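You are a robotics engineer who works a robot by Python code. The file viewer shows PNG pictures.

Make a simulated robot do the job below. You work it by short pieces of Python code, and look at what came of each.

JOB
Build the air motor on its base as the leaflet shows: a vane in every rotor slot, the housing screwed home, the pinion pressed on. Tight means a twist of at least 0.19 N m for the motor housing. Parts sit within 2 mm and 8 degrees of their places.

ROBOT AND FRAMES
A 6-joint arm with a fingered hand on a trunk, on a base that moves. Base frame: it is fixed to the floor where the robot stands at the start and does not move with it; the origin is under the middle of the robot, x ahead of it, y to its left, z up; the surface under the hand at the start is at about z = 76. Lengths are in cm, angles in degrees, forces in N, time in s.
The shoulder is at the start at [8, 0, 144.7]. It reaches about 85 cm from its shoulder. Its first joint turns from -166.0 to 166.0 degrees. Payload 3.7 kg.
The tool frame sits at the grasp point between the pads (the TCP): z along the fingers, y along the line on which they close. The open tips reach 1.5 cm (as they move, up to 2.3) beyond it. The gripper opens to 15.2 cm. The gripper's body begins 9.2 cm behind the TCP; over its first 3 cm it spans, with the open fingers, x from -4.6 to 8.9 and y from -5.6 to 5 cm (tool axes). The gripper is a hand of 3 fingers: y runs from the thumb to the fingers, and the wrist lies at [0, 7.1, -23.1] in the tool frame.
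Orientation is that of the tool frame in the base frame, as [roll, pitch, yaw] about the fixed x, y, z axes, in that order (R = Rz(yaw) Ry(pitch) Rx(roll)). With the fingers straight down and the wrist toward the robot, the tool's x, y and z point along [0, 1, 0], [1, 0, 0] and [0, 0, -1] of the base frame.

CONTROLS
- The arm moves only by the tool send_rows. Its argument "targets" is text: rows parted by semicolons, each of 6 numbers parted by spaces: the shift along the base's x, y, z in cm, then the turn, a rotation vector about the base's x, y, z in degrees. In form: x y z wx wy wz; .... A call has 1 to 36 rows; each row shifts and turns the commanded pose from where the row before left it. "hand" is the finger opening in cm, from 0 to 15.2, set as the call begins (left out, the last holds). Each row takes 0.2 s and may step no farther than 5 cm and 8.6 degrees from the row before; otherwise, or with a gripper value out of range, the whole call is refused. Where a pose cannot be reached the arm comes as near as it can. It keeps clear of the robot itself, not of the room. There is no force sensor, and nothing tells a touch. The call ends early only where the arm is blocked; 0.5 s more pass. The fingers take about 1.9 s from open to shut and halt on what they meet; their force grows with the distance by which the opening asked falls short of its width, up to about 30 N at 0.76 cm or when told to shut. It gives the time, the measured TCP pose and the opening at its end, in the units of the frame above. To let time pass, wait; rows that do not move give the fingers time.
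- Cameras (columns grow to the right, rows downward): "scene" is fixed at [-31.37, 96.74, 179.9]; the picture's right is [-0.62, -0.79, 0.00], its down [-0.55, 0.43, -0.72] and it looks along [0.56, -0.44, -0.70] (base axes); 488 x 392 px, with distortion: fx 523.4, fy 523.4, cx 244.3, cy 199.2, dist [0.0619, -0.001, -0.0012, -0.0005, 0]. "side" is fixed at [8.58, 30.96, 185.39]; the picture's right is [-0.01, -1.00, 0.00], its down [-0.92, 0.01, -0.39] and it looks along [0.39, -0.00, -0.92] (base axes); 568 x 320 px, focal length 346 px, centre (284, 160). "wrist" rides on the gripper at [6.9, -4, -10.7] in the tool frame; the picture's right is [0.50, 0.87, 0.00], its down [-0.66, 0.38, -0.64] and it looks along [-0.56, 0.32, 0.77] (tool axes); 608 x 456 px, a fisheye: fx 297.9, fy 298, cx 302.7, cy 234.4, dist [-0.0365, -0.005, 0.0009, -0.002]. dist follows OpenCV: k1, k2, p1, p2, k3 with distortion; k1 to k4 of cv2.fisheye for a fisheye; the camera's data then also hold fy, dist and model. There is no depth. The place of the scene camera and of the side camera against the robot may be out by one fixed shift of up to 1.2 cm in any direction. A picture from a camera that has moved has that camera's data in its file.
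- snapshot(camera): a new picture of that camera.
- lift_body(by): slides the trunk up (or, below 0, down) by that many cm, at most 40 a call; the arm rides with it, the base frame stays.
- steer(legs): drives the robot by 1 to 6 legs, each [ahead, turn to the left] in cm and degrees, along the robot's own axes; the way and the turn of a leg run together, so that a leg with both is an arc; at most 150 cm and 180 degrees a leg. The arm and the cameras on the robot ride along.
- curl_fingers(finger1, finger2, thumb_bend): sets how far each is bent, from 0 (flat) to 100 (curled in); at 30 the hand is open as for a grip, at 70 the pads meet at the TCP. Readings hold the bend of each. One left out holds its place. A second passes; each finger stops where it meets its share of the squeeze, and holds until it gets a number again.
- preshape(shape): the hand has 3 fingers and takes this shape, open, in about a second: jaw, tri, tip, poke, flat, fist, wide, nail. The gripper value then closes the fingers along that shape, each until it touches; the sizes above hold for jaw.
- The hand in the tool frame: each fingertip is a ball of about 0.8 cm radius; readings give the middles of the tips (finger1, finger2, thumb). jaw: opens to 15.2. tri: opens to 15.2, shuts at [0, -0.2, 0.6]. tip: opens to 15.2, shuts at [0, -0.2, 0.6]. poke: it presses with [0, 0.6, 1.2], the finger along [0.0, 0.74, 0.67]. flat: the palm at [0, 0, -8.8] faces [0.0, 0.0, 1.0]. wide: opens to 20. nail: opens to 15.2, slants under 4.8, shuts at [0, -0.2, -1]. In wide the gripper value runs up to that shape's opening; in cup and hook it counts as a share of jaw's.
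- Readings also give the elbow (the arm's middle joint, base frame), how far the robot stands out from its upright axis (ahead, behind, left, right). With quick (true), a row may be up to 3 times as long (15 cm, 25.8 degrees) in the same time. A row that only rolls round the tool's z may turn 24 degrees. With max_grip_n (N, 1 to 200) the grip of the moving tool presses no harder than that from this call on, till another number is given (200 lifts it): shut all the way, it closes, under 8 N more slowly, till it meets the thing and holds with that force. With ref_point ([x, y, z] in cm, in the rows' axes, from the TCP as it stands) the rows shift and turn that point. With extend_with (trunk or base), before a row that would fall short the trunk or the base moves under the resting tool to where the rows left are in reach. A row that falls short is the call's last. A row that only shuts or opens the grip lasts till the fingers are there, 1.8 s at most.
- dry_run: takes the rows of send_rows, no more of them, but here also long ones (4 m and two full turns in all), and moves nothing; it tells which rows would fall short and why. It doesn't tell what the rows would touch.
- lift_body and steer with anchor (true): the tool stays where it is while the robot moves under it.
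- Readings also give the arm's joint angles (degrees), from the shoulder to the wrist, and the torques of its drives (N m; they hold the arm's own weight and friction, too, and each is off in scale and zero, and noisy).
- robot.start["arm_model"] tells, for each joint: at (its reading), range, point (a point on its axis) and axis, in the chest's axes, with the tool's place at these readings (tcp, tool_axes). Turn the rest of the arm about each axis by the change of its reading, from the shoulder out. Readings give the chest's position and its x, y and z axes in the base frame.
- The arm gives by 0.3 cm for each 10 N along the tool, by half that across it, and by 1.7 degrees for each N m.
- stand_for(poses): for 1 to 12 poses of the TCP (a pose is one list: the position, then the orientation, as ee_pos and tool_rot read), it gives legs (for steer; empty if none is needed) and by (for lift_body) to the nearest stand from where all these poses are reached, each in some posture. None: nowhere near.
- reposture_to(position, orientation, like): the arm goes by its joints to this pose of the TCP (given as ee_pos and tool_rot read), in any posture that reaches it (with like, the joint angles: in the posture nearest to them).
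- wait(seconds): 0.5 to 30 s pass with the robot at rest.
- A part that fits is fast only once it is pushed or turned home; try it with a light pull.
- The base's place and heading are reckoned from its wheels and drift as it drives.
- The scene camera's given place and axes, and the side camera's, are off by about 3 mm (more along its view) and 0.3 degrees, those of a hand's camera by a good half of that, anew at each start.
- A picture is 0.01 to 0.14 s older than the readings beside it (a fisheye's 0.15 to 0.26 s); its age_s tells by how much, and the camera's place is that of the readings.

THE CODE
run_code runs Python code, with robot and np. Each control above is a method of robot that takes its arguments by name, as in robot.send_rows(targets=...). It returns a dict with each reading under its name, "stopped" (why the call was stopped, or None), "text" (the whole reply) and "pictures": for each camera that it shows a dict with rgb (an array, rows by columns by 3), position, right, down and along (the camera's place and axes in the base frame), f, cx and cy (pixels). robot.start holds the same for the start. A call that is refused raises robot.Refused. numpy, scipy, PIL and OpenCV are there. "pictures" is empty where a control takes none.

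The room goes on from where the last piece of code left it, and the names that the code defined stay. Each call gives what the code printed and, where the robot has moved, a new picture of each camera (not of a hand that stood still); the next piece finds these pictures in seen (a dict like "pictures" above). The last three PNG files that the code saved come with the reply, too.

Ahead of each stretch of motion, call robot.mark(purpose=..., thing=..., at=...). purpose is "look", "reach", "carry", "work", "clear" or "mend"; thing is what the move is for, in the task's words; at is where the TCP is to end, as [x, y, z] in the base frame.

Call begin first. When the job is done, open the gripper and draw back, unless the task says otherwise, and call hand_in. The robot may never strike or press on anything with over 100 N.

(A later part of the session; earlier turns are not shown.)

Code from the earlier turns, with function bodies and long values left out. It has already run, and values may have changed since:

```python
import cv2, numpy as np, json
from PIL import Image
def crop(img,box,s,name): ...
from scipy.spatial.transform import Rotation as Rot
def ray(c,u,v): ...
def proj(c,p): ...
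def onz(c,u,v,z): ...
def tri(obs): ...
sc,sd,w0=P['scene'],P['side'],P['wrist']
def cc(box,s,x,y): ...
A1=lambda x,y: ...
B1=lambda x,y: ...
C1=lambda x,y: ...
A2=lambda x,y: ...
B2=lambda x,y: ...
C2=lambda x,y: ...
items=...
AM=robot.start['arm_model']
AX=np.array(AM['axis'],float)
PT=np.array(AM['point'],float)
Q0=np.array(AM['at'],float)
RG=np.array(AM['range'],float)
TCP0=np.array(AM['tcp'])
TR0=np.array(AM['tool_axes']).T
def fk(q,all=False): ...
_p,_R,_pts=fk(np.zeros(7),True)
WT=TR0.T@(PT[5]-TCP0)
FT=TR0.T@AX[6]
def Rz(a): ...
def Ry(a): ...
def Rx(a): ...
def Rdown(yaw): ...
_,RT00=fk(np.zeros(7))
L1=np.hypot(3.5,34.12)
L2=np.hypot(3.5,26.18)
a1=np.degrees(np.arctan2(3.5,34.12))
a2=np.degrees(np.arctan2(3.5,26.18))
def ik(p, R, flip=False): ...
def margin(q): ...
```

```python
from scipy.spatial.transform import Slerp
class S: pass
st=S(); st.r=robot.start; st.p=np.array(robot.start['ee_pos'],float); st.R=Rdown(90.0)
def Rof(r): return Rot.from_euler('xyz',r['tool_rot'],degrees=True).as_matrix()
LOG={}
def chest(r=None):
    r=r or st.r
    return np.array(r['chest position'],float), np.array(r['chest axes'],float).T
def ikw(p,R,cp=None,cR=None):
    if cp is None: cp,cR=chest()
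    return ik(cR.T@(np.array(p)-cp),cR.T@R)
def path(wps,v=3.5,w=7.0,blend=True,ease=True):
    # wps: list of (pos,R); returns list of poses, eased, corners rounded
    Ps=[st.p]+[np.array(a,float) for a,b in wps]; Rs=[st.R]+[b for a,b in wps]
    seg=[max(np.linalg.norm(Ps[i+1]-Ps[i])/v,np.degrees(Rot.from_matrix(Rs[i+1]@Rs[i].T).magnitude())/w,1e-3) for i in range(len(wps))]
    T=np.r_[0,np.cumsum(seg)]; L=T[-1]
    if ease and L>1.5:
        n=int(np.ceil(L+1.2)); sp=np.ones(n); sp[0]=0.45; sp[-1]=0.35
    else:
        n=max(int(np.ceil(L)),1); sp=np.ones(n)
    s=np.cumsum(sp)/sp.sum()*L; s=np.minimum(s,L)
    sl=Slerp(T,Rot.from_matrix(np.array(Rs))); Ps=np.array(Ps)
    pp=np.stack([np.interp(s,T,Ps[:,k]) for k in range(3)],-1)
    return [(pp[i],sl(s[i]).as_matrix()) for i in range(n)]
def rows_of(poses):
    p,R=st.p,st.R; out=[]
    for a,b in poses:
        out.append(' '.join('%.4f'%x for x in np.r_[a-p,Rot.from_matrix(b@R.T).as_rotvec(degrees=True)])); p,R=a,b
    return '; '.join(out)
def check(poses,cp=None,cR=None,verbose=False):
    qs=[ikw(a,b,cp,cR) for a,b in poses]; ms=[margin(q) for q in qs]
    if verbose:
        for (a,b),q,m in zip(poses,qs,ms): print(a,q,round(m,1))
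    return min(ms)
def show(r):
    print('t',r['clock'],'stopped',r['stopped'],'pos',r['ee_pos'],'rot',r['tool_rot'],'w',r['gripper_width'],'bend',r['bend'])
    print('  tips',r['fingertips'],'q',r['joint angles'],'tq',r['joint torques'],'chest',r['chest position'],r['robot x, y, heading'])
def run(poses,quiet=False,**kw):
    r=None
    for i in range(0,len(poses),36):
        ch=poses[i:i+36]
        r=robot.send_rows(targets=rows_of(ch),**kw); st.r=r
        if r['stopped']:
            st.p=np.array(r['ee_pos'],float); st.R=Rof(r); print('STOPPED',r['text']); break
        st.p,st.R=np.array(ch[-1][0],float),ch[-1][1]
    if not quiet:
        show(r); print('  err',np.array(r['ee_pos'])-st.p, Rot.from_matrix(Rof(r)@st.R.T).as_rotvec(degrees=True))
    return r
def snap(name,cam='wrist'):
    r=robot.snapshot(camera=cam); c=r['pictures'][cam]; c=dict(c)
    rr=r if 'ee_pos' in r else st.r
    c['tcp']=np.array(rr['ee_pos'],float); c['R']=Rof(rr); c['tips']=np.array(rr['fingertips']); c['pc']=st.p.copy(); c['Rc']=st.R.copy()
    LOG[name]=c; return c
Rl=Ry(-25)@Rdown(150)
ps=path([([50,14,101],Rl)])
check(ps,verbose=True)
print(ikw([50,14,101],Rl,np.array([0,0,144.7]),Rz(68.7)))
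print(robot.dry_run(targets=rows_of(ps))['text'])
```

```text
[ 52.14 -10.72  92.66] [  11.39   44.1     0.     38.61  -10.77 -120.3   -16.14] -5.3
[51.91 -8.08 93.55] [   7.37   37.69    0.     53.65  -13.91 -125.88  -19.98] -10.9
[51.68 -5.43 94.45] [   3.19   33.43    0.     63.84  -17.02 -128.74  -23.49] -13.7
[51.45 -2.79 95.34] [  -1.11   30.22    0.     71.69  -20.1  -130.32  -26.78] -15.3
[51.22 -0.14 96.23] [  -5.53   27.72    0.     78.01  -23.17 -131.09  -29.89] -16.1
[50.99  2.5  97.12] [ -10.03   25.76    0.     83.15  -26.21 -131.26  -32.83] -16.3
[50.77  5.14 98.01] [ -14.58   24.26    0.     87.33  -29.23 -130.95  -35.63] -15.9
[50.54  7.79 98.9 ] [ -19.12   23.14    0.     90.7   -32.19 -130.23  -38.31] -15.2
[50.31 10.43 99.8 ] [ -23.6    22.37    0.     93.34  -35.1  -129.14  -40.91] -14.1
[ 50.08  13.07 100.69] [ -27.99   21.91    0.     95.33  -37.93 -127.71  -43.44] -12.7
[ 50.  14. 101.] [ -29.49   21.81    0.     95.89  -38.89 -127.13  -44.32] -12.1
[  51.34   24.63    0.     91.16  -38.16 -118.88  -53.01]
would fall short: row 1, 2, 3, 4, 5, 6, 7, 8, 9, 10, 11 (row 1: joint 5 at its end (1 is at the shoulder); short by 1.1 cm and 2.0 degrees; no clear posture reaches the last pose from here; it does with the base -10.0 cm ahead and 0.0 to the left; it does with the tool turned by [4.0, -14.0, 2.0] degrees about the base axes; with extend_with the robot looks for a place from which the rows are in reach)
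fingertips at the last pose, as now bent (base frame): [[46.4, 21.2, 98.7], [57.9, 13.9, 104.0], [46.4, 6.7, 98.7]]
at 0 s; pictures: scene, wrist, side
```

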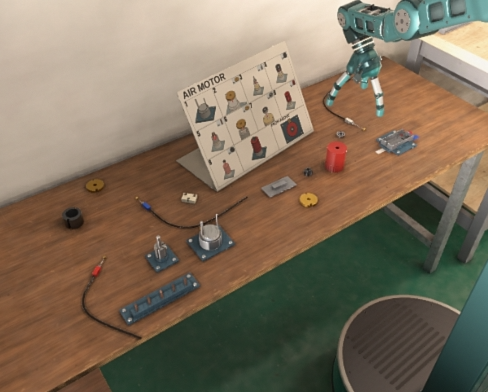

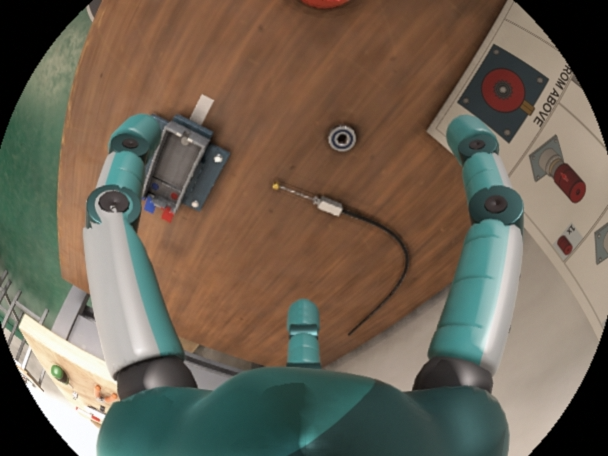

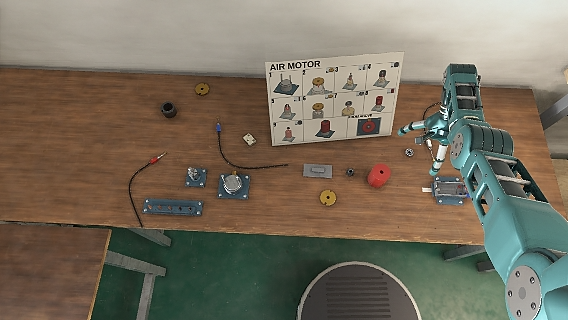

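```python
CAMP=np.array([6.9,-4,-10.7]); _R0=Rof(robot.start)
CAMR=np.array([w0['right'],w0['down'],w0['along']])@_R0   # rows: right, down, along in tool frame
CAMP=_R0.T@(w0['position']-np.array(robot.start['ee_pos'])); print(CAMP,CAMR)
def camat(p,R,cp=None,cr=None):
    cp=CAMP if cp is None else cp; cr=CAMR if cr is None else cr
    c={k:w0[k] for k in ('f','fy','cx','cy','dist','model')}
    c['position']=np.array(p)+R@cp; c['right'],c['down'],c['along']=cr@R.T
    return c
mask=np.zeros((456,608),np.uint8); cv2.circle(mask,(303,234),315,1,-1)
for poly in ([(108,130),(135,110),(165,120),(135,220),(195,370),(285,362),(285,298),(322,298),(322,362),(412,370),(465,220),(445,125),(470,112),(500,135),(527,220),(495,390),(510,456),(95,456),(115,385),(80,220)],):
    cv2.fillPoly(mask,[np.array(poly)],0)
sh=np.array([-0.9,1.0,1.0])
BL,BR,TL,TRr=np.array([60.43,34.4,75])+sh,np.array([64.26,-7.92,75])+sh,np.array([75.18,35.76,102])+sh,np.array([79.3,-6.42,101.2])+sh
def lf(a,b): return (1-b)*((1-a)*BL+a*BR)+b*((1-a)*TL+a*TRr)
cells=[(0.39,0.73),(0.62,0.73),(0.86,0.73),(0.15,0.45),(0.39,0.45),(0.62,0.45),(0.15,0.17)]
lp=np.array([lf(a+da,b+db) for a,b in cells for da,db in ((0,0),(0.08,0.11),(0,-0.08))])
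rng=np.random.default_rng(0); res=[]
for it in range(14000):
    p=np.array([rng.uniform(44,60),rng.uniform(0,28),rng.uniform(92,106)])
    R=Rx(rng.uniform(-30,30))@Ry(-rng.uniform(15,70))@Rdown(rng.uniform(120,210))
    c=camat(p,R); uv=np.round(proj(c,lp)).astype(int)
    ok=(uv[:,0]>=0)&(uv[:,0]<608)&(uv[:,1]>=0)&(uv[:,1]<456); vis=ok.copy(); vis[ok]=mask[uv[ok,1],uv[ok,0]]>0
    if vis.sum()<19: continue
    m=min(margin(ikw(p,R)),margin(ikw(p,R,np.array([0,0,144.7]),Rz(68.7))))
    if m<4: continue
    res.append((vis.sum(),np.linalg.norm(lp-c['position'],axis=1).mean(),np.degrees(Rot.from_matrix(R@Rdown(268).T).magnitude())+np.degrees(Rot.from_matrix(R@Rdown(90).T).magnitude()),m,p,R))
res.sort(key=lambda x:-x[0]+x[1]*0.25+x[2]*0.02)
for x in res[:12]: print(x[0],round(x[1],1),round(x[2]),round(x[3],1),x[4],Rot.from_matrix(x[5]).as_euler('xyz',degrees=True),x[5][:,2])
```

```text
[  6.81  -4.02 -10.71] [[ 0.5   0.87 -0.  ]
 [-0.66  0.38 -0.64]
 [-0.56  0.32  0.77]]
21 25.5 199 31.6 [59.25 22.71 93.12] [-164.89   48.17 -158.74] [ 0.76  0.02 -0.64]
21 26.4 197 8.7 [59.71 25.58 94.19] [-170.5    46.9  -172.17] [ 0.74 -0.07 -0.67]
21 27.8 192 25.2 [58.77 24.87 98.18] [ 173.51   39.9  -178.24] [ 0.63  0.13 -0.76]
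21 27.0 204 36.8 [57.65 23.21 95.37] [-173.89   54.93 -164.5 ] [ 0.81  0.11 -0.57]
21 27.3 203 45.6 [58.57 15.02 96.39] [162.49  52.7  175.19] [ 0.78  0.24 -0.58]
21 26.9 217 6.2 [58.07 20.25 93.3 ] [176.09  69.79 168.14] [ 0.93 -0.13 -0.34]
21 29.3 188 32.2 [59.59 10.39 98.99] [ 165.78   30.4  -169.9 ] [ 0.44  0.33 -0.84]
21 29.1 196 24.4 [57.03 22.49 96.54] [-145.35   28.47 -144.37] [ 0.65 -0.23 -0.72]
21 30.0 189 28.7 [56.82 13.62 97.19] [-173.13   35.09 -164.94] [ 0.58  0.03 -0.81]
21 30.0 193 37.1 [57.88 11.7  97.87] [-154.24   31.09 -145.53] [ 0.63 -0.1  -0.77]
21 30.2 191 39.6 [58.63  9.55 98.89] [ 170.08   36.38 -164.95] [ 0.52  0.32 -0.79]
20 25.9 194 35.8 [59.87 15.39 93.38] [151.95  34.35 160.86] [ 0.62  0.28 -0.73]
at 0 s; pictures: none, as the robot has not moved
```

```python
def visn(p,R):
    c=camat(p,R); uv=np.round(proj(c,lp)).astype(int)
    ok=(uv[:,0]>=0)&(uv[:,0]<608)&(uv[:,1]>=0)&(uv[:,1]<456); vis=ok.copy(); vis[ok]=mask[uv[ok,1],uv[ok,0]]>0
    return vis.sum(),np.linalg.norm(lp-c['position'],axis=1).mean()
out=[]
for x in (54,56,57):
 for y in (20,23,26):
  for z in (94,96,98):
   for t in (35,42,50):
    for yw in (175,185,195,205):
        R=Ry(-t)@Rdown(yw); n,d=visn([x,y,z],R)
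        if n==21: out.append((round(d,1),x,y,z,t,yw,round(margin(ikw([x,y,z],R)),1),round(margin(ikw([x,y,z],R,np.array([0,0,144.7]),Rz(68.7))),1)))
out.sort(); print(out[:25])
```

```text
[(np.float64(28.0), 57, 20, 96, 50, 205, np.float64(36.0), np.float64(48.5)), (np.float64(28.9), 56, 20, 96, 50, 205, np.float64(34.8), np.float64(47.5)), (np.float64(28.9), 57, 20, 98, 42, 205, np.float64(32.3), np.float64(43.6)), (np.float64(28.9), 57, 23, 98, 50, 195, np.float64(27.9), np.float64(39.0)), (np.float64(29.5), 57, 26, 98, 50, 185, np.float64(23.0), np.float64(32.5)), (np.float64(29.6), 56, 20, 98, 50, 205, np.float64(33.5), np.float64(46.1)), (np.float64(29.7), 56, 23, 98, 50, 195, np.float64(26.7), np.float64(37.9)), (np.float64(30.4), 56, 26, 98, 50, 185, np.float64(21.7), np.float64(31.3)), (np.float64(31.1), 54, 23, 98, 50, 205, np.float64(28.8), np.float64(41.0)), (np.float64(31.3), 54, 20, 98, 50, 205, np.float64(31.2), np.float64(44.2)), (np.float64(31.5), 54, 23, 98, 50, 195, np.float64(24.3), np.float64(35.8))]
at 0 s; pictures: none, as the robot has not moved
```

```python
Rl=Ry(-50)@Rdown(195); pl=np.array([56,23,98.])
tips0=np.array(robot.start['fingertips'])
LF=np.array([lf(a,b) for a in np.linspace(0,1,43) for b in np.linspace(0,1,31)])
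dm=min(np.linalg.norm(LF[:,None]-(pl+tips0@Rl.T+s*np.array([np.cos(np.radians(68.7)),np.sin(np.radians(68.7)),0]))[None],axis=2).min() for s in np.arange(0,48,1.))
print('drive clearance',dm)
ps=path([([53.2,-9,93],Ry(-7)@Rdown(98)),([54.5,1,94.8],Ry(-24)@Rdown(130)),(pl,Rl)])
m=check(ps,verbose=True)
print(min(np.linalg.norm(LF[:,None]-(a+tips0@b.T)[None],axis=2).min() for a,b in ps))
if m>0 and dm>3.5:
    robot.mark(purpose='look',thing='leaflet',at=list(pl))
    r=run(ps); c=snap('leaf'); print(r.keys())
    crop(c['rgb'],(0,0,608,456),2.5,'a.png')
```

```text
drive clearance 4.9306832179010955
[ 52.52 -11.06  92.48] [  12.01   44.56    0.     37.53  -10.18 -118.76  -16.23] -3.8
[53.15 -9.16 92.96] [   9.52   38.44    0.     51.6   -11.77 -121.6   -20.1 ] -6.6
[53.43 -7.25 93.32] [   6.37   34.33    0.     60.45  -14.57 -122.21  -23.61] -7.2
[53.68 -5.33 93.66] [   3.14   30.96    0.     67.39  -17.37 -121.7   -26.91] -6.7
[53.93 -3.42 94.  ] [  -0.08   28.04    0.     73.11  -20.04 -120.36  -29.99] -5.4
[54.17 -1.51 94.35] [  -3.29   25.44    0.     77.89  -22.55 -118.39  -32.83] -3.4
[54.42  0.41 94.69] [  -6.45   23.1     0.     81.88  -24.92 -115.87  -35.45] -0.9
[54.6   2.52 95.02] [ -10.68   21.54    0.     84.06  -28.61 -113.66  -36.83] 1.3
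[54.75  4.71 95.34] [ -15.35   20.52    0.     84.98  -32.94 -111.54  -37.59] 3.5
[54.9   6.9  95.66] [ -19.89   19.77    0.     85.18  -37.26 -109.22  -38.21] 5.8
[55.05  9.09 95.98] [ -24.26   19.27    0.     84.75  -41.57 -106.76  -38.73] 8.2
[55.2  11.28 96.3 ] [ -28.41   19.      0.     83.73  -45.85 -104.16  -39.14] 10.8
[55.35 13.47 96.61] [ -32.29   18.95    0.     82.21  -50.11 -101.44  -39.48] 13.6
[55.5  15.66 96.93] [-35.89  19.09   0.    80.24 -54.33 -98.61 -39.74] 16.4
[55.65 17.85 97.25] [-39.17  19.42   0.    77.89 -58.55 -95.66 -39.94] 19.3
[55.8  20.04 97.57] [-42.12  19.9    0.    75.2  -62.77 -92.6  -40.06] 22.4
[55.95 22.23 97.89] [-44.75  20.53   0.    72.24 -67.01 -89.44 -40.11] 25.6
[56. 23. 98.] [-45.59  20.79   0.    71.14 -68.51 -88.3  -40.1 ] 26.7
11.386516435649424
at 0 s; pictures: none, as the robot has not moved
```

```python
def jpath(p,R,v=3.8,w=7.5):
    cp,cR=chest(); qa=ikw(st.p,st.R); qb=ikw(p,R); wps=[]
    for s in np.linspace(0,1,13)[1:-1]:
        a,b=fk(qa+(qb-qa)*s); wps.append((cp+cR@a,Rot.from_matrix(cR@b).as_matrix()))
    return path(wps+[(p,R)],v,w)
ps=jpath(pl,Rl); m=check(ps,verbose=True)
cl=min(np.linalg.norm(LF[:,None]-(a+tips0@b.T)[None],axis=2).min() for a,b in ps); zmin=min((a+tips0@b.T)[:,2].min() for a,b in ps); print(cl,zmin)
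if m>-0.3 and cl>5 and zmin>87:
    robot.mark(purpose='look',thing='leaflet',at=list(pl))
    r=run(ps); c=snap('leaf'); print(r.keys())
    crop(c['rgb'],(0,0,608,456),2.5,'a.png')
```

```text
[ 52.72 -11.22  92.  ] [  11.45   48.32    0.     28.26  -10.97 -114.32  -14.86] 0.7
[53.77 -9.67 91.44] [   7.71   46.62    0.     30.82  -14.73 -112.47  -16.47] 2.5
[54.77 -8.02 91.05] [   4.     44.81    0.     33.64  -18.48 -110.8   -18.12] 4.2
[55.71 -6.25 90.81] [   0.29   42.96    0.     36.59  -22.21 -109.2   -19.79] 5.8
[56.58 -4.37 90.69] [  -3.4    41.18    0.     39.37  -25.94 -107.52  -21.43] 7.5
[57.38 -2.4  90.69] [  -7.07   39.45    0.     42.01  -29.65 -105.77  -23.03] 9.2
[58.05 -0.31 90.84] [ -10.75   37.67    0.     44.78  -33.35 -104.1   -24.65] 10.9
[58.59  1.91 91.14] [ -14.44   35.84    0.     47.69  -37.07 -102.5   -26.31] 12.5
[58.99  4.21 91.54] [ -18.12   34.05    0.     50.47  -40.78 -100.84  -27.94] 14.2
[59.25  6.6  92.05] [-21.79  32.31   0.    53.14 -44.49 -99.1  -29.54] 15.9
[59.31  9.07 92.7 ] [-25.49  30.53   0.    55.92 -48.22 -97.42 -31.17] 17.6
[59.16 11.62 93.47] [-29.22  28.68   0.    58.84 -51.97 -95.8  -32.84] 19.2
[58.81 14.22 94.34] [-32.95  26.87   0.    61.67 -55.74 -94.11 -34.49] 20.9
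[58.26 16.84 95.3 ] [-36.69  25.08   0.    64.43 -59.52 -92.37 -36.13] 22.6
[57.48 19.47 96.38] [-40.44  23.29   0.    67.22 -63.32 -90.63 -37.8 ] 24.4
[56.39 22.09 97.58] [-44.29  21.37   0.    70.24 -67.18 -88.97 -39.52] 26.0
[56. 23. 98.] [-45.59  20.79   0.    71.14 -68.51 -88.3  -40.1 ] 26.7
5.500010670664406 87.82007813323612
t 3.9 stopped None pos [55.95, 22.82, 97.91] rot [-162.5, 47.9, -157.0] w 15.19 bend [30.0, 30.0, 30.0]
  tips [[7.35, 4.18, 0.69], [-7.31, 4.12, 0.58], [0.02, -8.33, 0.69]] q [-45.7, 20.6, 0.0, 71.3, -68.7, -88.4, -40.2] tq [0.18, 16.07, -0.57, 5.06, -1.38, 0.09, 0.12] chest [0.03, 0.08, 144.69] [0.34, -0.39, -0.1]
  err [-0.05 -0.18 -0.09] [-0.15 -0.25  0.11]
dict_keys(['stopped', 'text', 'clock', 'ee_pos', 'tool_rot', 'gripper_width', 'shape', 'bend', 'fingertips', 'joint angles', 'joint torques', 'elbow', "joints allow a turn about the tool's z of", 'trunk travel left (down, up)', 'robot x, y, heading', 'stands out', 'chest position', 'chest axes', 'pictures'])
at 4 s; pictures: scene, wrist, side, a.png
```

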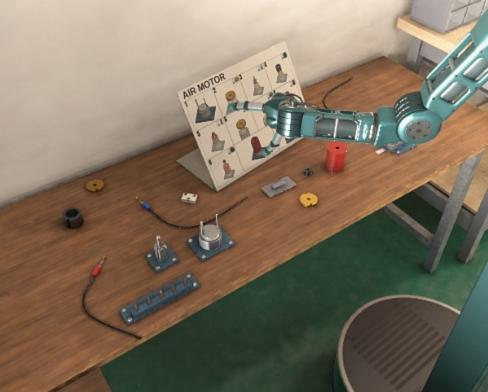

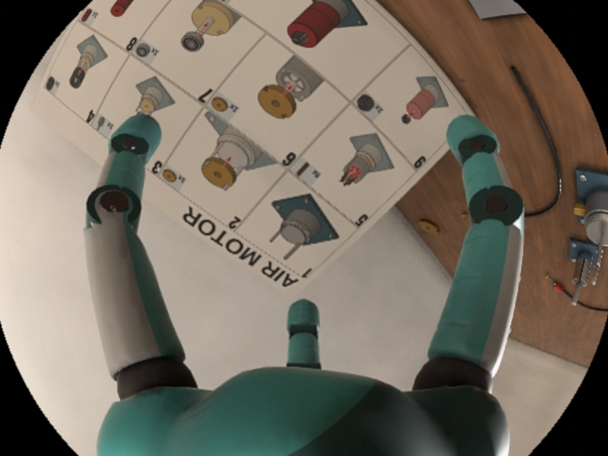

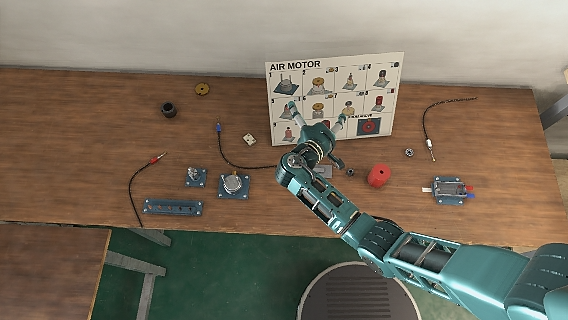

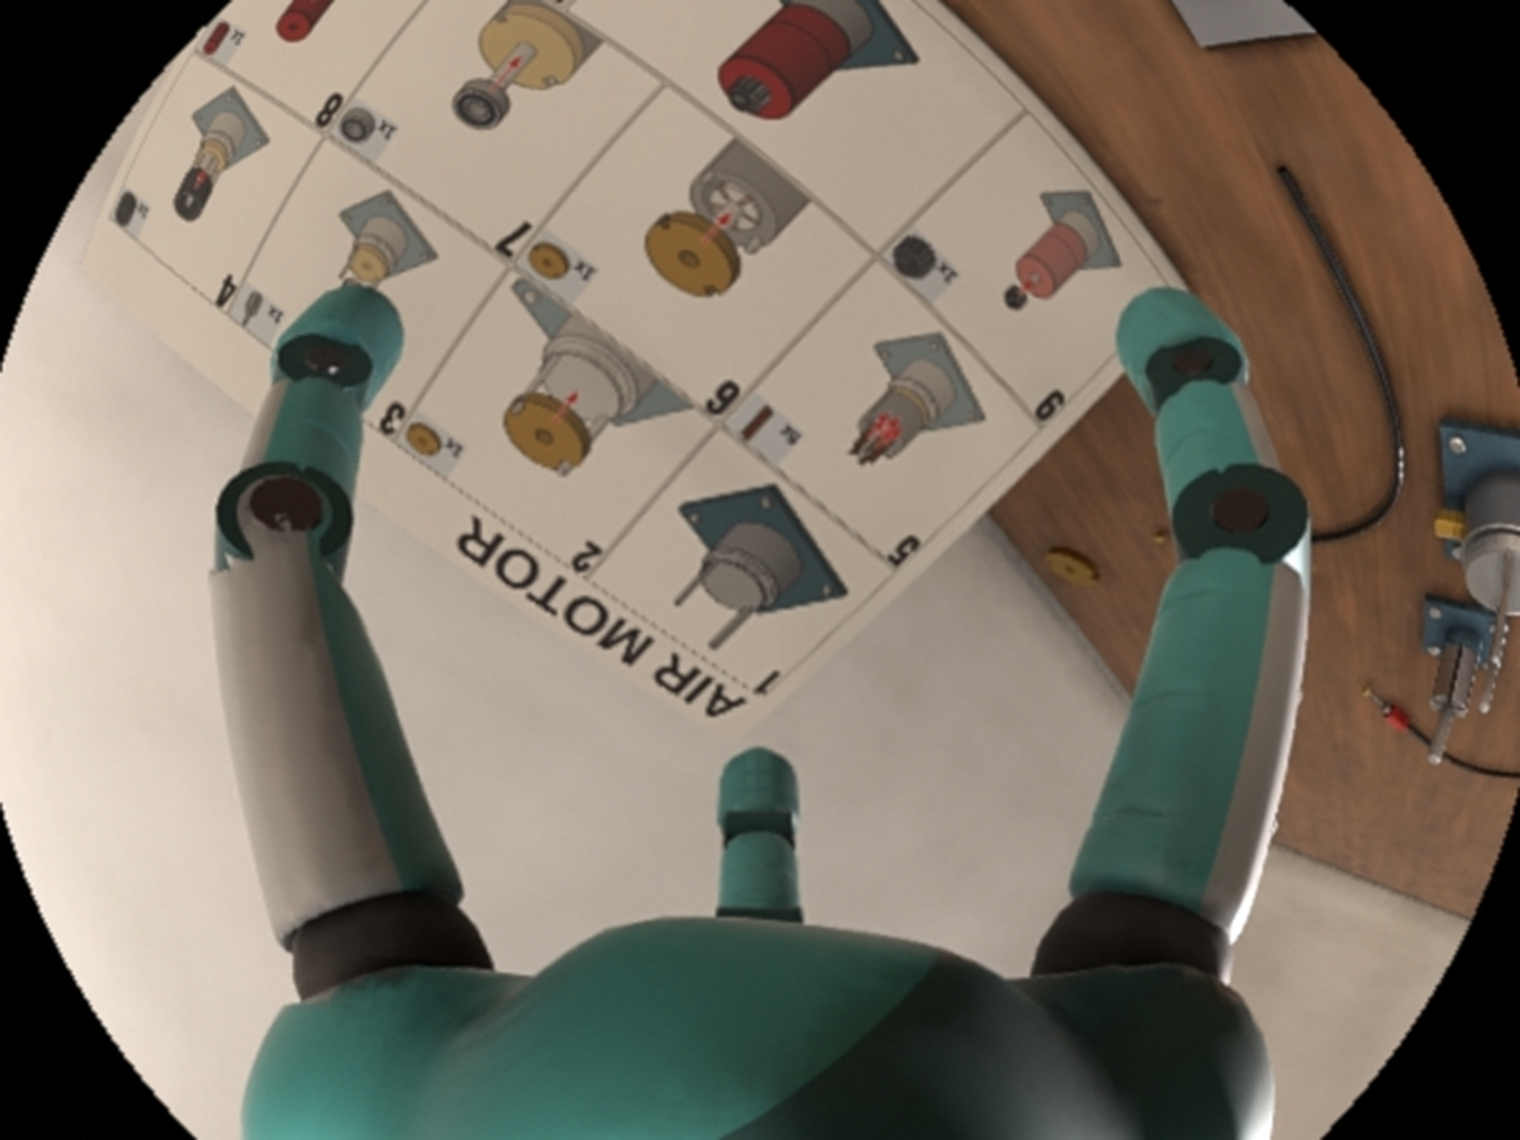

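```python
print(r['text'])
def rect(c,o,ex,ey,W,H,s):
    xs=(np.arange(int(W*s))+.5)/s; ys=(np.arange(int(H*s))+.5)/s
    G=np.array(o)+xs[None,:,None]*np.array(ex)+ys[:,None,None]*np.array(ey)
    uv=proj(c,G).astype(np.float32)
    return cv2.remap(c['rgb'],uv[...,0],uv[...,1],cv2.INTER_LANCZOS4)
def avgsnap(name,n=4,cam='wrist'):
    c=snap(name,cam); ims=[c['rgb'].astype(float)]+[robot.snapshot(camera=cam)['pictures'][cam]['rgb'].astype(float) for _ in range(n-1)]
    c['std']=np.std(ims,0).mean(); c['f32']=np.mean(ims,0).astype(np.float32); c['rgb']=np.round(c['f32']).astype(np.uint8); return c
c=avgsnap('leaf'); print(c['std'])
ex=(BR-BL)/np.linalg.norm(BR-BL); ey=(BL-TL)/np.linalg.norm(BL-TL)
im=rect(c,TL+ey*2,ex,ey,23,20,60); Image.fromarray(im).save('a.png')
im=rect(c,TL+ey*2+ex*20,ex,ey,23,20,60); Image.fromarray(im).save('b.png')
im=rect(c,TL+ey*20,ex,ey,28,11,50); Image.fromarray(im).save('c.png')
```

```text
clock: 3.9
ee_pos: [55.95, 22.82, 97.91]
tool_rot: [-162.5, 47.9, -157.0]
gripper_width: 15.19
shape: jaw
bend: [30.0, 30.0, 30.0]
fingertips: [[7.35, 4.18, 0.69], [-7.31, 4.12, 0.58], [0.02, -8.33, 0.69]]
joint angles: [-45.7, 20.6, 0.0, 71.3, -68.7, -88.4, -40.2]
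joint torques: [0.18, 16.07, -0.57, 5.06, -1.38, 0.09, 0.12]
elbow: [18.8, 10.67, 113.77]
joints allow a turn about the tool's z of: [230.0, -100.0]
trunk travel left (down, up): [-80.7, 3.3]
robot x, y, heading: [0.34, -0.39, -0.1]
stands out: [61.6, 26.8, 35.6, 30.4]
chest position: [0.03, 0.08, 144.69]
chest axes: [[1.0, 0.0, -0.0001], [0.0, 1.0, 0.0], [0.0001, 0.0, 1.0]]
4.372365545236833
at 4 s; pictures: a.png, b.png, c.png
```

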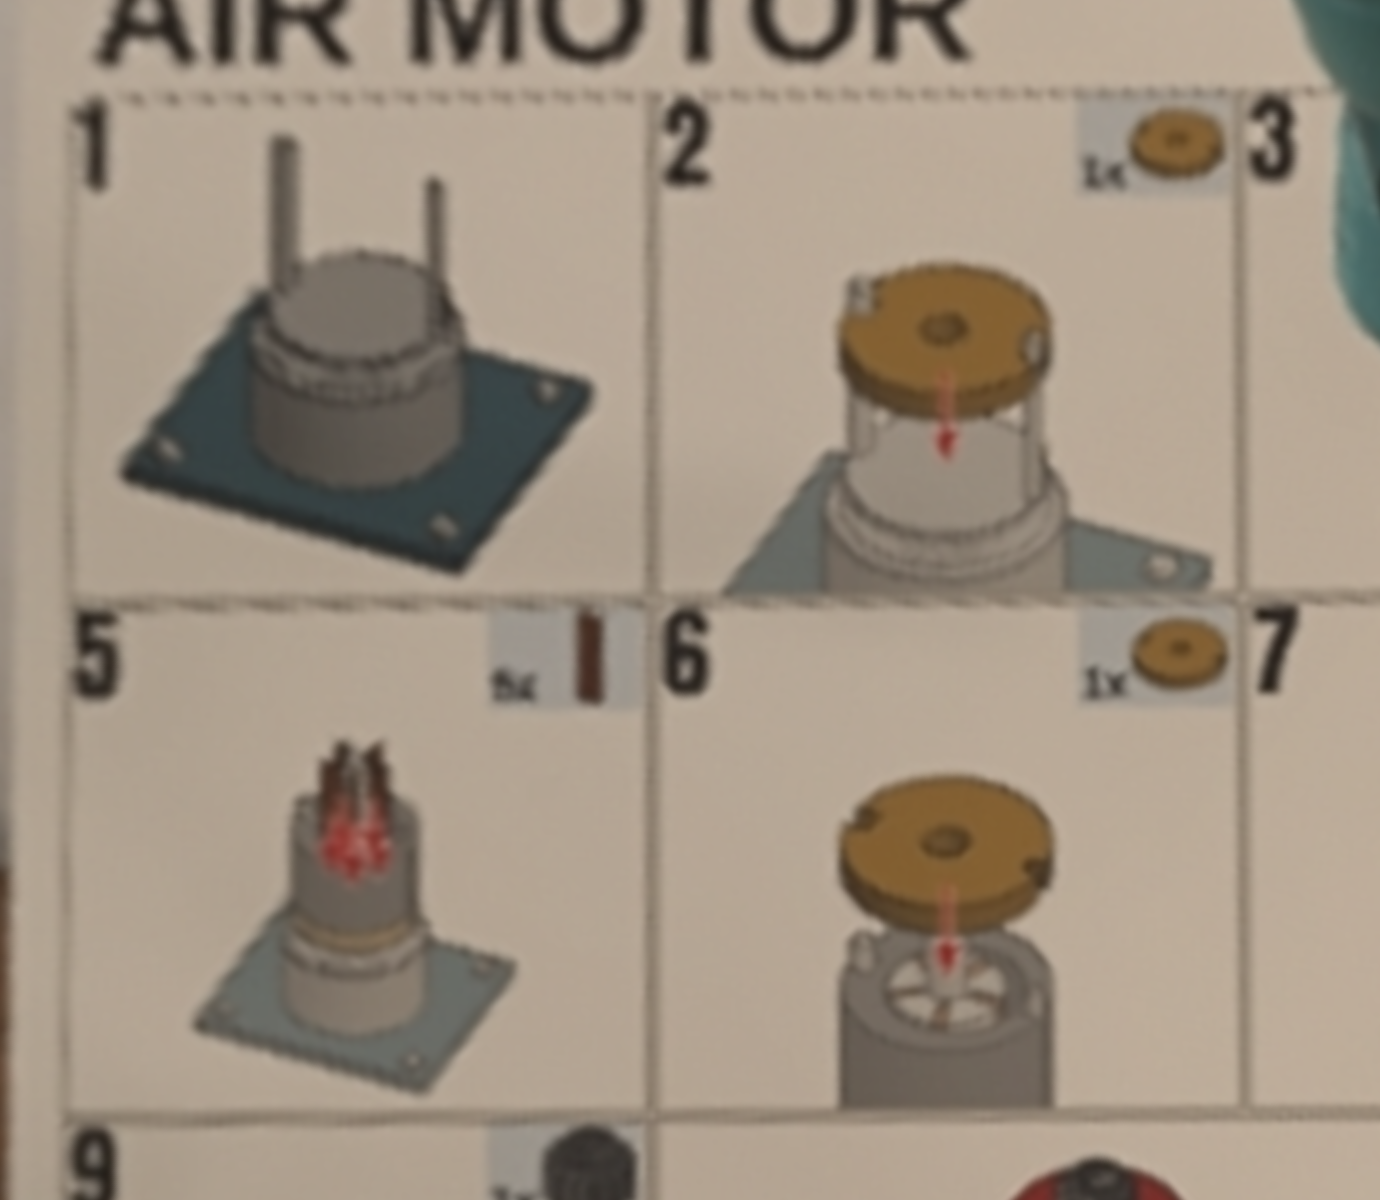

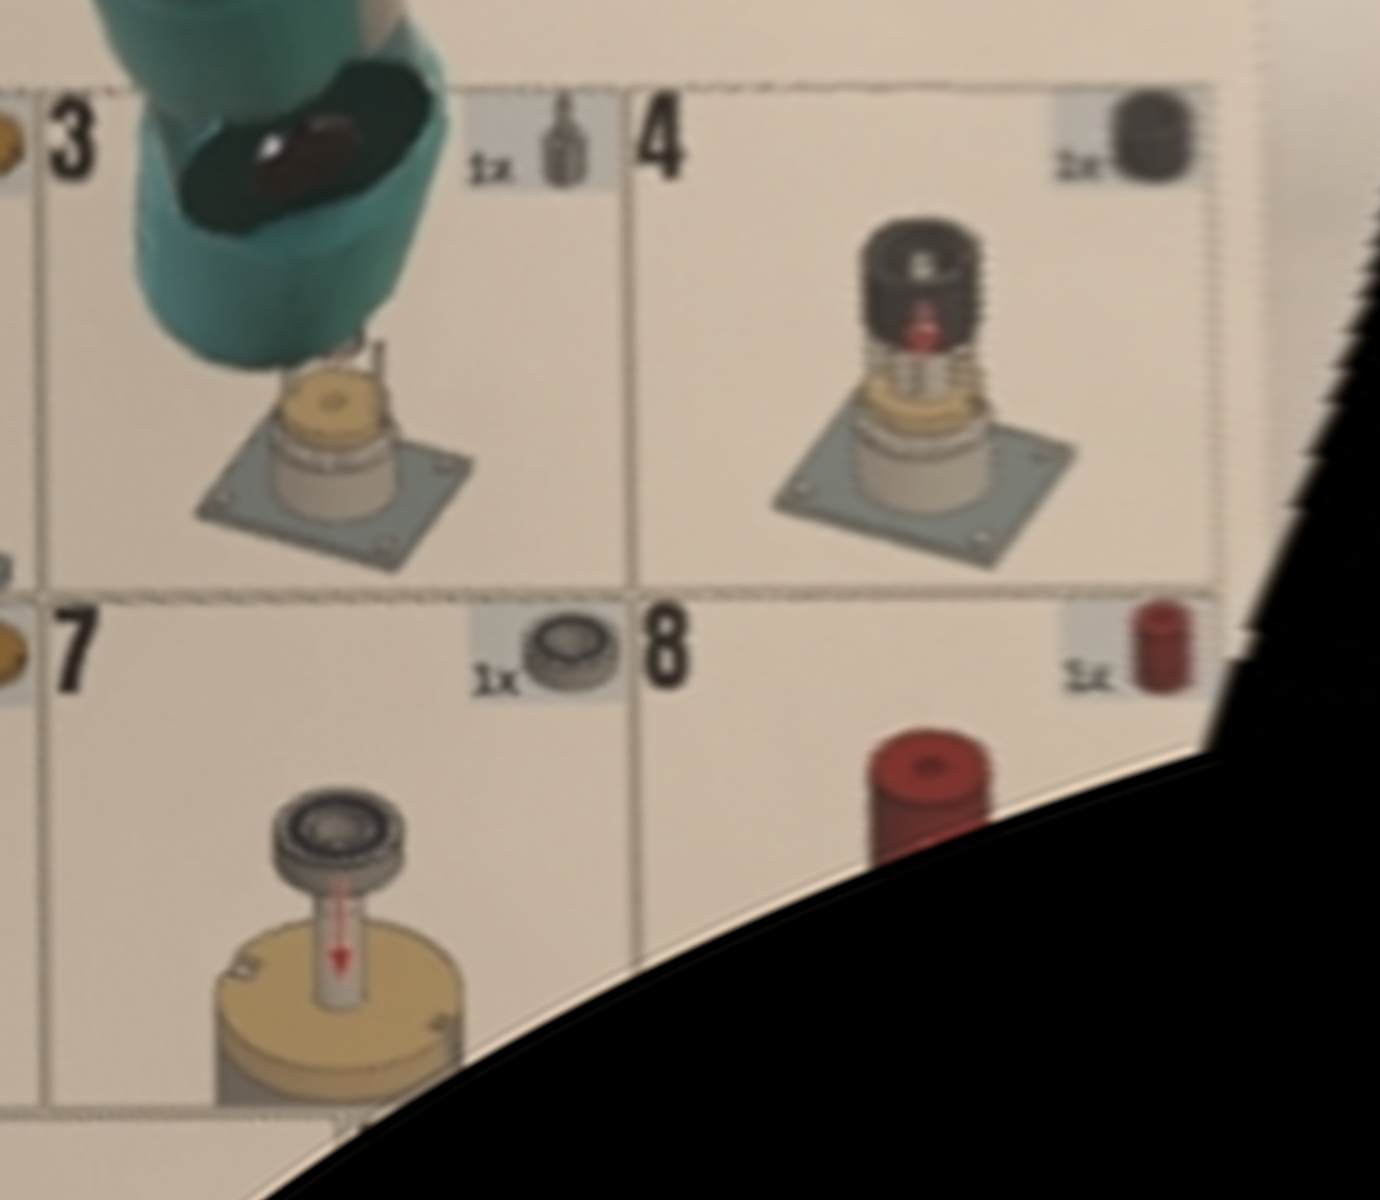

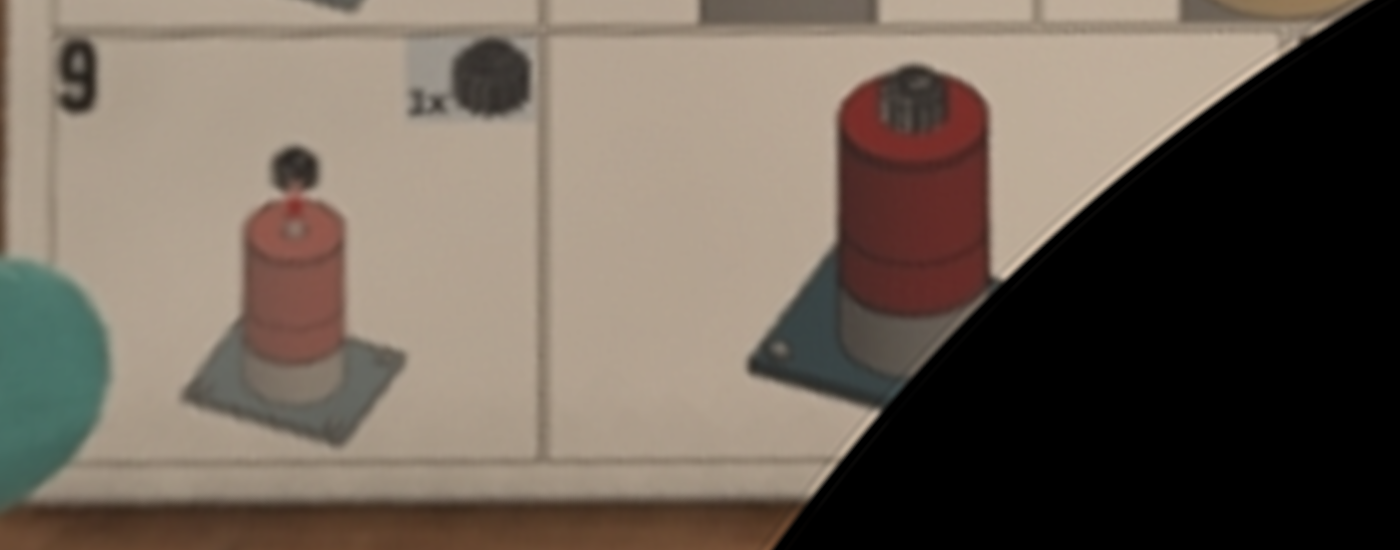

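```python
from scipy.optimize import least_squares
a=robot.snapshot(camera='wrist'); b=robot.snapshot(camera='wrist'); print(a.keys(), a['text'])
print(np.abs(a['pictures']['wrist']['rgb'].astype(float)-b['pictures']['wrist']['rgb']).mean(), a['pictures']['wrist']['rgb'].mean(), b['pictures']['wrist']['rgb'].mean(), r['pictures']['wrist']['rgb'].mean(), a['pictures']['wrist']['position'], r['pictures']['wrist']['position'])
c=avgsnap('leaf'); print(c['std'])
crop(c['rgb'],(400,150,608,330),6,'a.png')
```

```text
dict_keys(['stopped', 'text', 'taken', 'pictures']) taken
Traceback (most recent call last):
  File "code14", line 4, in <module>
    print(np.abs(a['pictures']['wrist']['rgb'].astype(float)-b['pictures']['wrist']['rgb']).mean(), a['pictures']['wrist']['rgb'].mean(), b['pictures']['wrist']['rgb'].mean(), r['pictures']['wrist']['rgb'].mean(), a['pictures']['wrist']['position'], r['pictures']['wrist']['position'])
                                                                                                                                                                                ~~~~~~~~~~~~~^^^^^^^^^
KeyError: 'wrist'
at 4 s; pictures: none, as the robot has not moved
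```

```python
print(r['pictures'].keys(), a['taken'])
ims=[robot.snapshot(camera='wrist')['pictures']['wrist'] for _ in range(6)]
for i in ims: print(i['rgb'].mean(), i['position'], i['along'], i['age_s'], np.abs(i['rgb'].astype(float)-ims[0]['rgb']).mean())
c=avgsnap('leaf'); print(c['std'])
crop(c['rgb'],(400,150,608,330),6,'a.png')
```

```text
dict_keys([]) 
113.47909813596492 [ 44.09  17.34 100.59] [ 0.88  0.46 -0.14] 0.238 0.0
115.0752094394429 [ 44.09  17.34 100.59] [ 0.88  0.46 -0.14] 0.238 1.7074364227454601
110.36545860264697 [ 44.09  17.34 100.59] [ 0.88  0.46 -0.14] 0.238 3.1590501404278237
118.58229936134195 [ 44.09  17.34 100.59] [ 0.88  0.46 -0.14] 0.238 5.133955880655586
116.01087954947677 [ 44.09  17.34 100.59] [ 0.88  0.46 -0.14] 0.238 2.5907178170206215
124.17378784818406 [ 44.09  17.34 100.59] [ 0.88  0.46 -0.14] 0.238 10.72090210449369
2.4462525551041017
at 4 s; pictures: a.png
```

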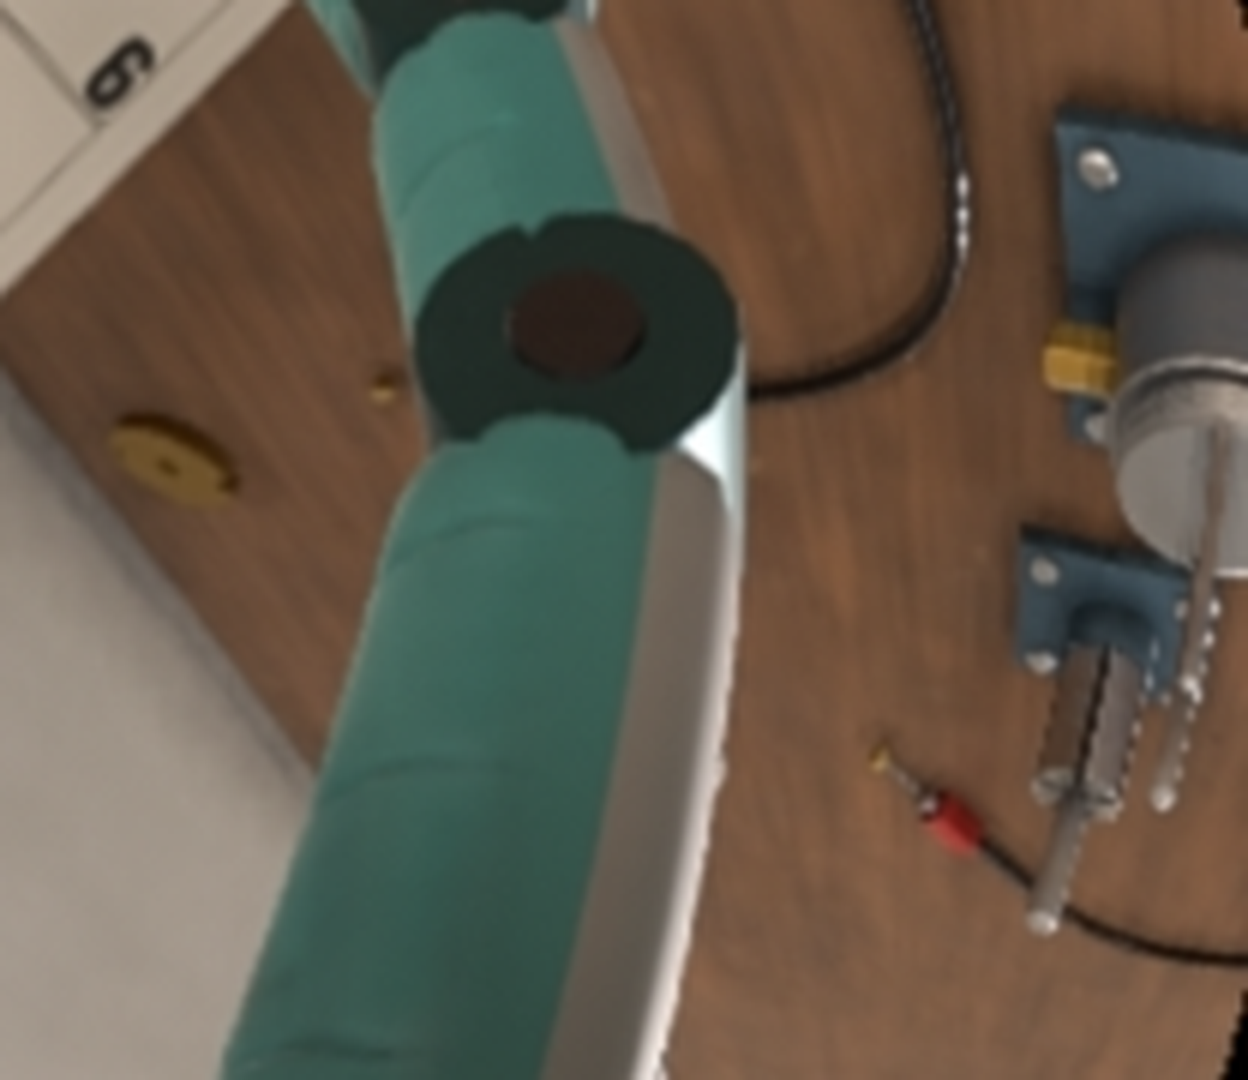

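```python
W1=lambda x,y:(LOG['leaf'],*cc((400,150),6,x,y))
pairs=[(tri(items['bearing2'])[0],C2(1045,310)),(tri(items['ball'])[0],C2(746,522)),(tri(items['plateB'])[0],W1(168,466)),(tri(items['rotortip'])[0],W1(1043,921)),
(tri(items['thickpin'])[0],W1(1163,797)),(tri(items['thinpin'])[0],W1(1190,686)),(onz(*B1(818,399),75.75),W1(1097,167)),(onz(*B1(518,355),75.75),W1(1043,571)),(onz(*A1(345,529),75.75),W1(1042,660))]
f=lambda s:np.concatenate([proj(o[0],p+s)-o[1:] for p,o in pairs])
s=least_squares(f,np.zeros(3)); print(s.x,s.fun.reshape(-1,2)); SH=s.x
OBJ={k:tri(o)[0]+SH for k,o in items.items()}
for k,v in OBJ.items(): print(k,v)
h=68.7; C=48*np.array([np.cos(np.radians(h)),np.sin(np.radians(h)),0])
for H in (120,117,114,111):
    print(H,[ (yw,ikw([OBJ['plateB'][0],OBJ['plateB'][1],78.2],Rdown(yw),C+[0,0,H],Rz(h))) for yw in (-95,-105)])
for yw in (-165,-175,-140): print(yw,ikw([44.7,48.3,84],Rdown(yw),C+[0,0,144.7],Rz(h)))
```

```text
[-0.45  0.81  0.63] [[ 2.07  1.4 ]
 [ 2.47  0.89]
 [ 0.22 -1.47]
 [ 1.34  2.32]
 [ 0.72 -0.48]
 [ 2.22 -0.07]
 [ 1.57 -0.69]
 [ 1.06 -0.33]
 [ 0.36  0.38]]
basescrew_FL [48.76 52.28 76.49]
bs_NL [42.15 52.62 76.34]
bs_NR [41.66 44.37 76.38]
thickpin [45.48 50.57 85.13]
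thinpin [45.   45.98 85.27]
basetop [45.07 48.23 80.1 ]
rotortip [48.3  61.27 84.38]
rs_NL [46.35 63.69 76.39]
rs_NR [46.03 59.07 76.44]
rack1 [40.41 76.46 76.41]
rack2 [37.3  76.62 76.4 ]
rack3 [39.33 59.1  76.45]
rack4 [36.23 59.3  76.31]
v1 [37.72 74.25 79.54]
v3 [37.36 67.84 79.58]
v5 [36.97 61.39 79.4 ]
plateA [40.92 17.06 76.45]
pinion [49.75  8.98 77.25]
housing [47.23  0.29 82.74]
bearing [ 56.54 -11.8   76.6 ]
bearing2 [ 57.09 -12.42  75.87]
ball [ 54.03 -20.38  75.92]
plateB [84.11 61.89 76.14]
cyl [74.51 72.84 79.08]
120 [(-95, array([  58.37,   63.58,    0.  ,   19.33,  -13.96,  -44.78, -158.13])), (-105, None)]
117 [(-95, array([  58.37,   60.03,    0.  ,   33.81,  -11.91,  -55.44, -161.31])), (-105, array([  57.23,   62.44,    0.  ,   28.51,  -20.28,  -55.76, -147.37]))]
114 [(-95, array([  58.37,   59.93,    0.  ,   40.54,  -11.11,  -61.94, -162.86])), (-105, array([  57.23,   61.66,    0.  ,   36.75,  -18.8 ,  -62.79, -150.27]))]
111 [(-95, array([  58.37,   60.92,    0.  ,   44.91,  -10.63,  -67.2 , -163.98])), (-105, array([  57.23,   62.39,    0.  ,   41.67,  -17.98,  -68.15, -152.23]))]
-165 [ 61.21 -11.63   0.   101.57 -39.77 -85.14 -95.72]
-175 [ 61.08  -9.59   0.    99.75 -39.98 -91.81 -88.09]
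-140 [  64.22  -16.34    0.    105.41  -34.55  -67.3  -118.1 ]
at 4 s; pictures: none, as the robot has not moved
```

```python
robot.mark(purpose='reach',thing='first end plate',at=[84,62,78.3])
r=robot.steer(legs=[[0,67]],anchor=True); st.r=r; print(r['text'])
```

```text
clock: 13.7
ee_pos: [56.33, 21.87, 97.8]
tool_rot: [-163.0, 47.8, -158.3]
gripper_width: 15.19
shape: jaw
bend: [30.0, 30.0, 30.0]
fingertips: [[7.35, 4.18, 0.69], [-7.31, 4.12, 0.58], [0.02, -8.33, 0.69]]
joint angles: [33.7, 18.6, 0.0, 74.6, -67.2, -77.1, -45.9]
joint torques: [0.38, 14.44, -0.35, 5.68, -1.24, 0.3, -0.02]
elbow: [15.4, 14.99, 113.13]
trunk travel left (down, up): [-80.7, 3.3]
robot x, y, heading: [-0.02, -0.02, 66.0]
stands out: [51.4, 26.8, 30.4, 48.8]
chest position: [0.03, 0.07, 144.69]
chest axes: [[0.4071, 0.9134, 0.0], [-0.9134, 0.4071, 0.0001], [0.0001, 0.0, 1.0]]
at 14 s; pictures: scene, wrist, side
```

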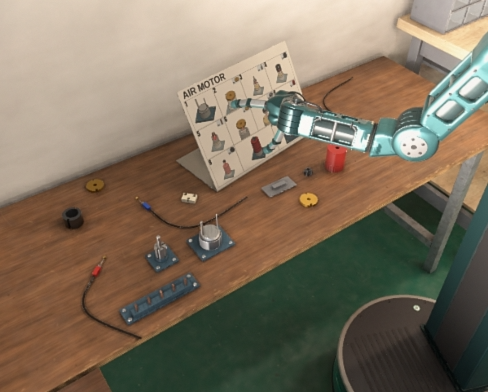

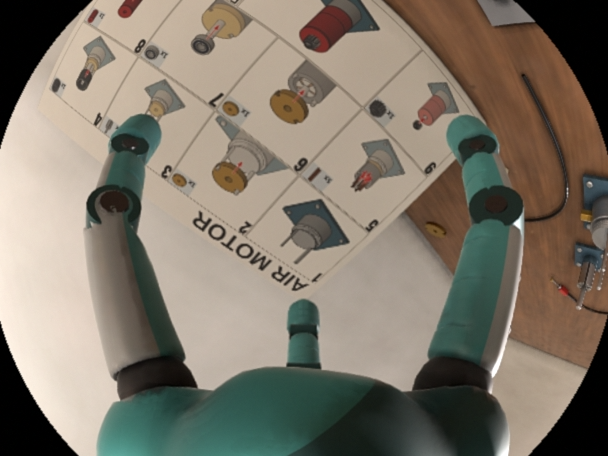

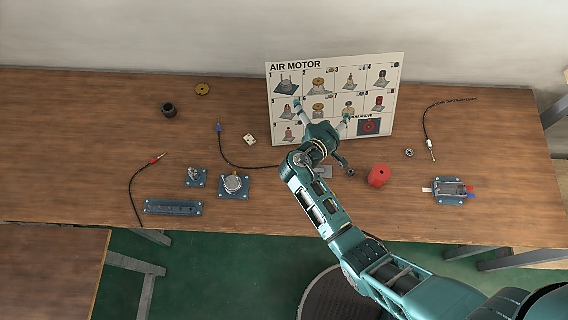

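```python
st.p=np.array(r['ee_pos'],float); st.R=Rof(r)
c=avgsnap('leaf2')
crop(seen['scene']['rgb'],(330,220,488,392),5,'a.png')
crop(c['rgb'],(400,150,608,330),6,'b.png')
for n,p in (('fr',(425,328)),('fl',(462,391))):
    q=onz(sc,*p,30)+SH; print(n,q,Rz(-66)@q)
for k in ('plateB','rotortip','thickpin'): print(k,proj(c,OBJ[k]),proj(LOG['leaf'],OBJ[k]))
```

```text
fr [ 5.44 -6.58 30.63] [-3.8  -7.65 30.63]
fl [-14.37   2.16  30.63] [-3.87 14.01 30.63]
plateB [434.93 229.4 ] [427.8  225.78]
rotortip [580.6  308.14] [574.76 305.4 ]
thickpin [599.87 285.95] [594.14 281.94]
at 14 s; pictures: a.png, b.png
```

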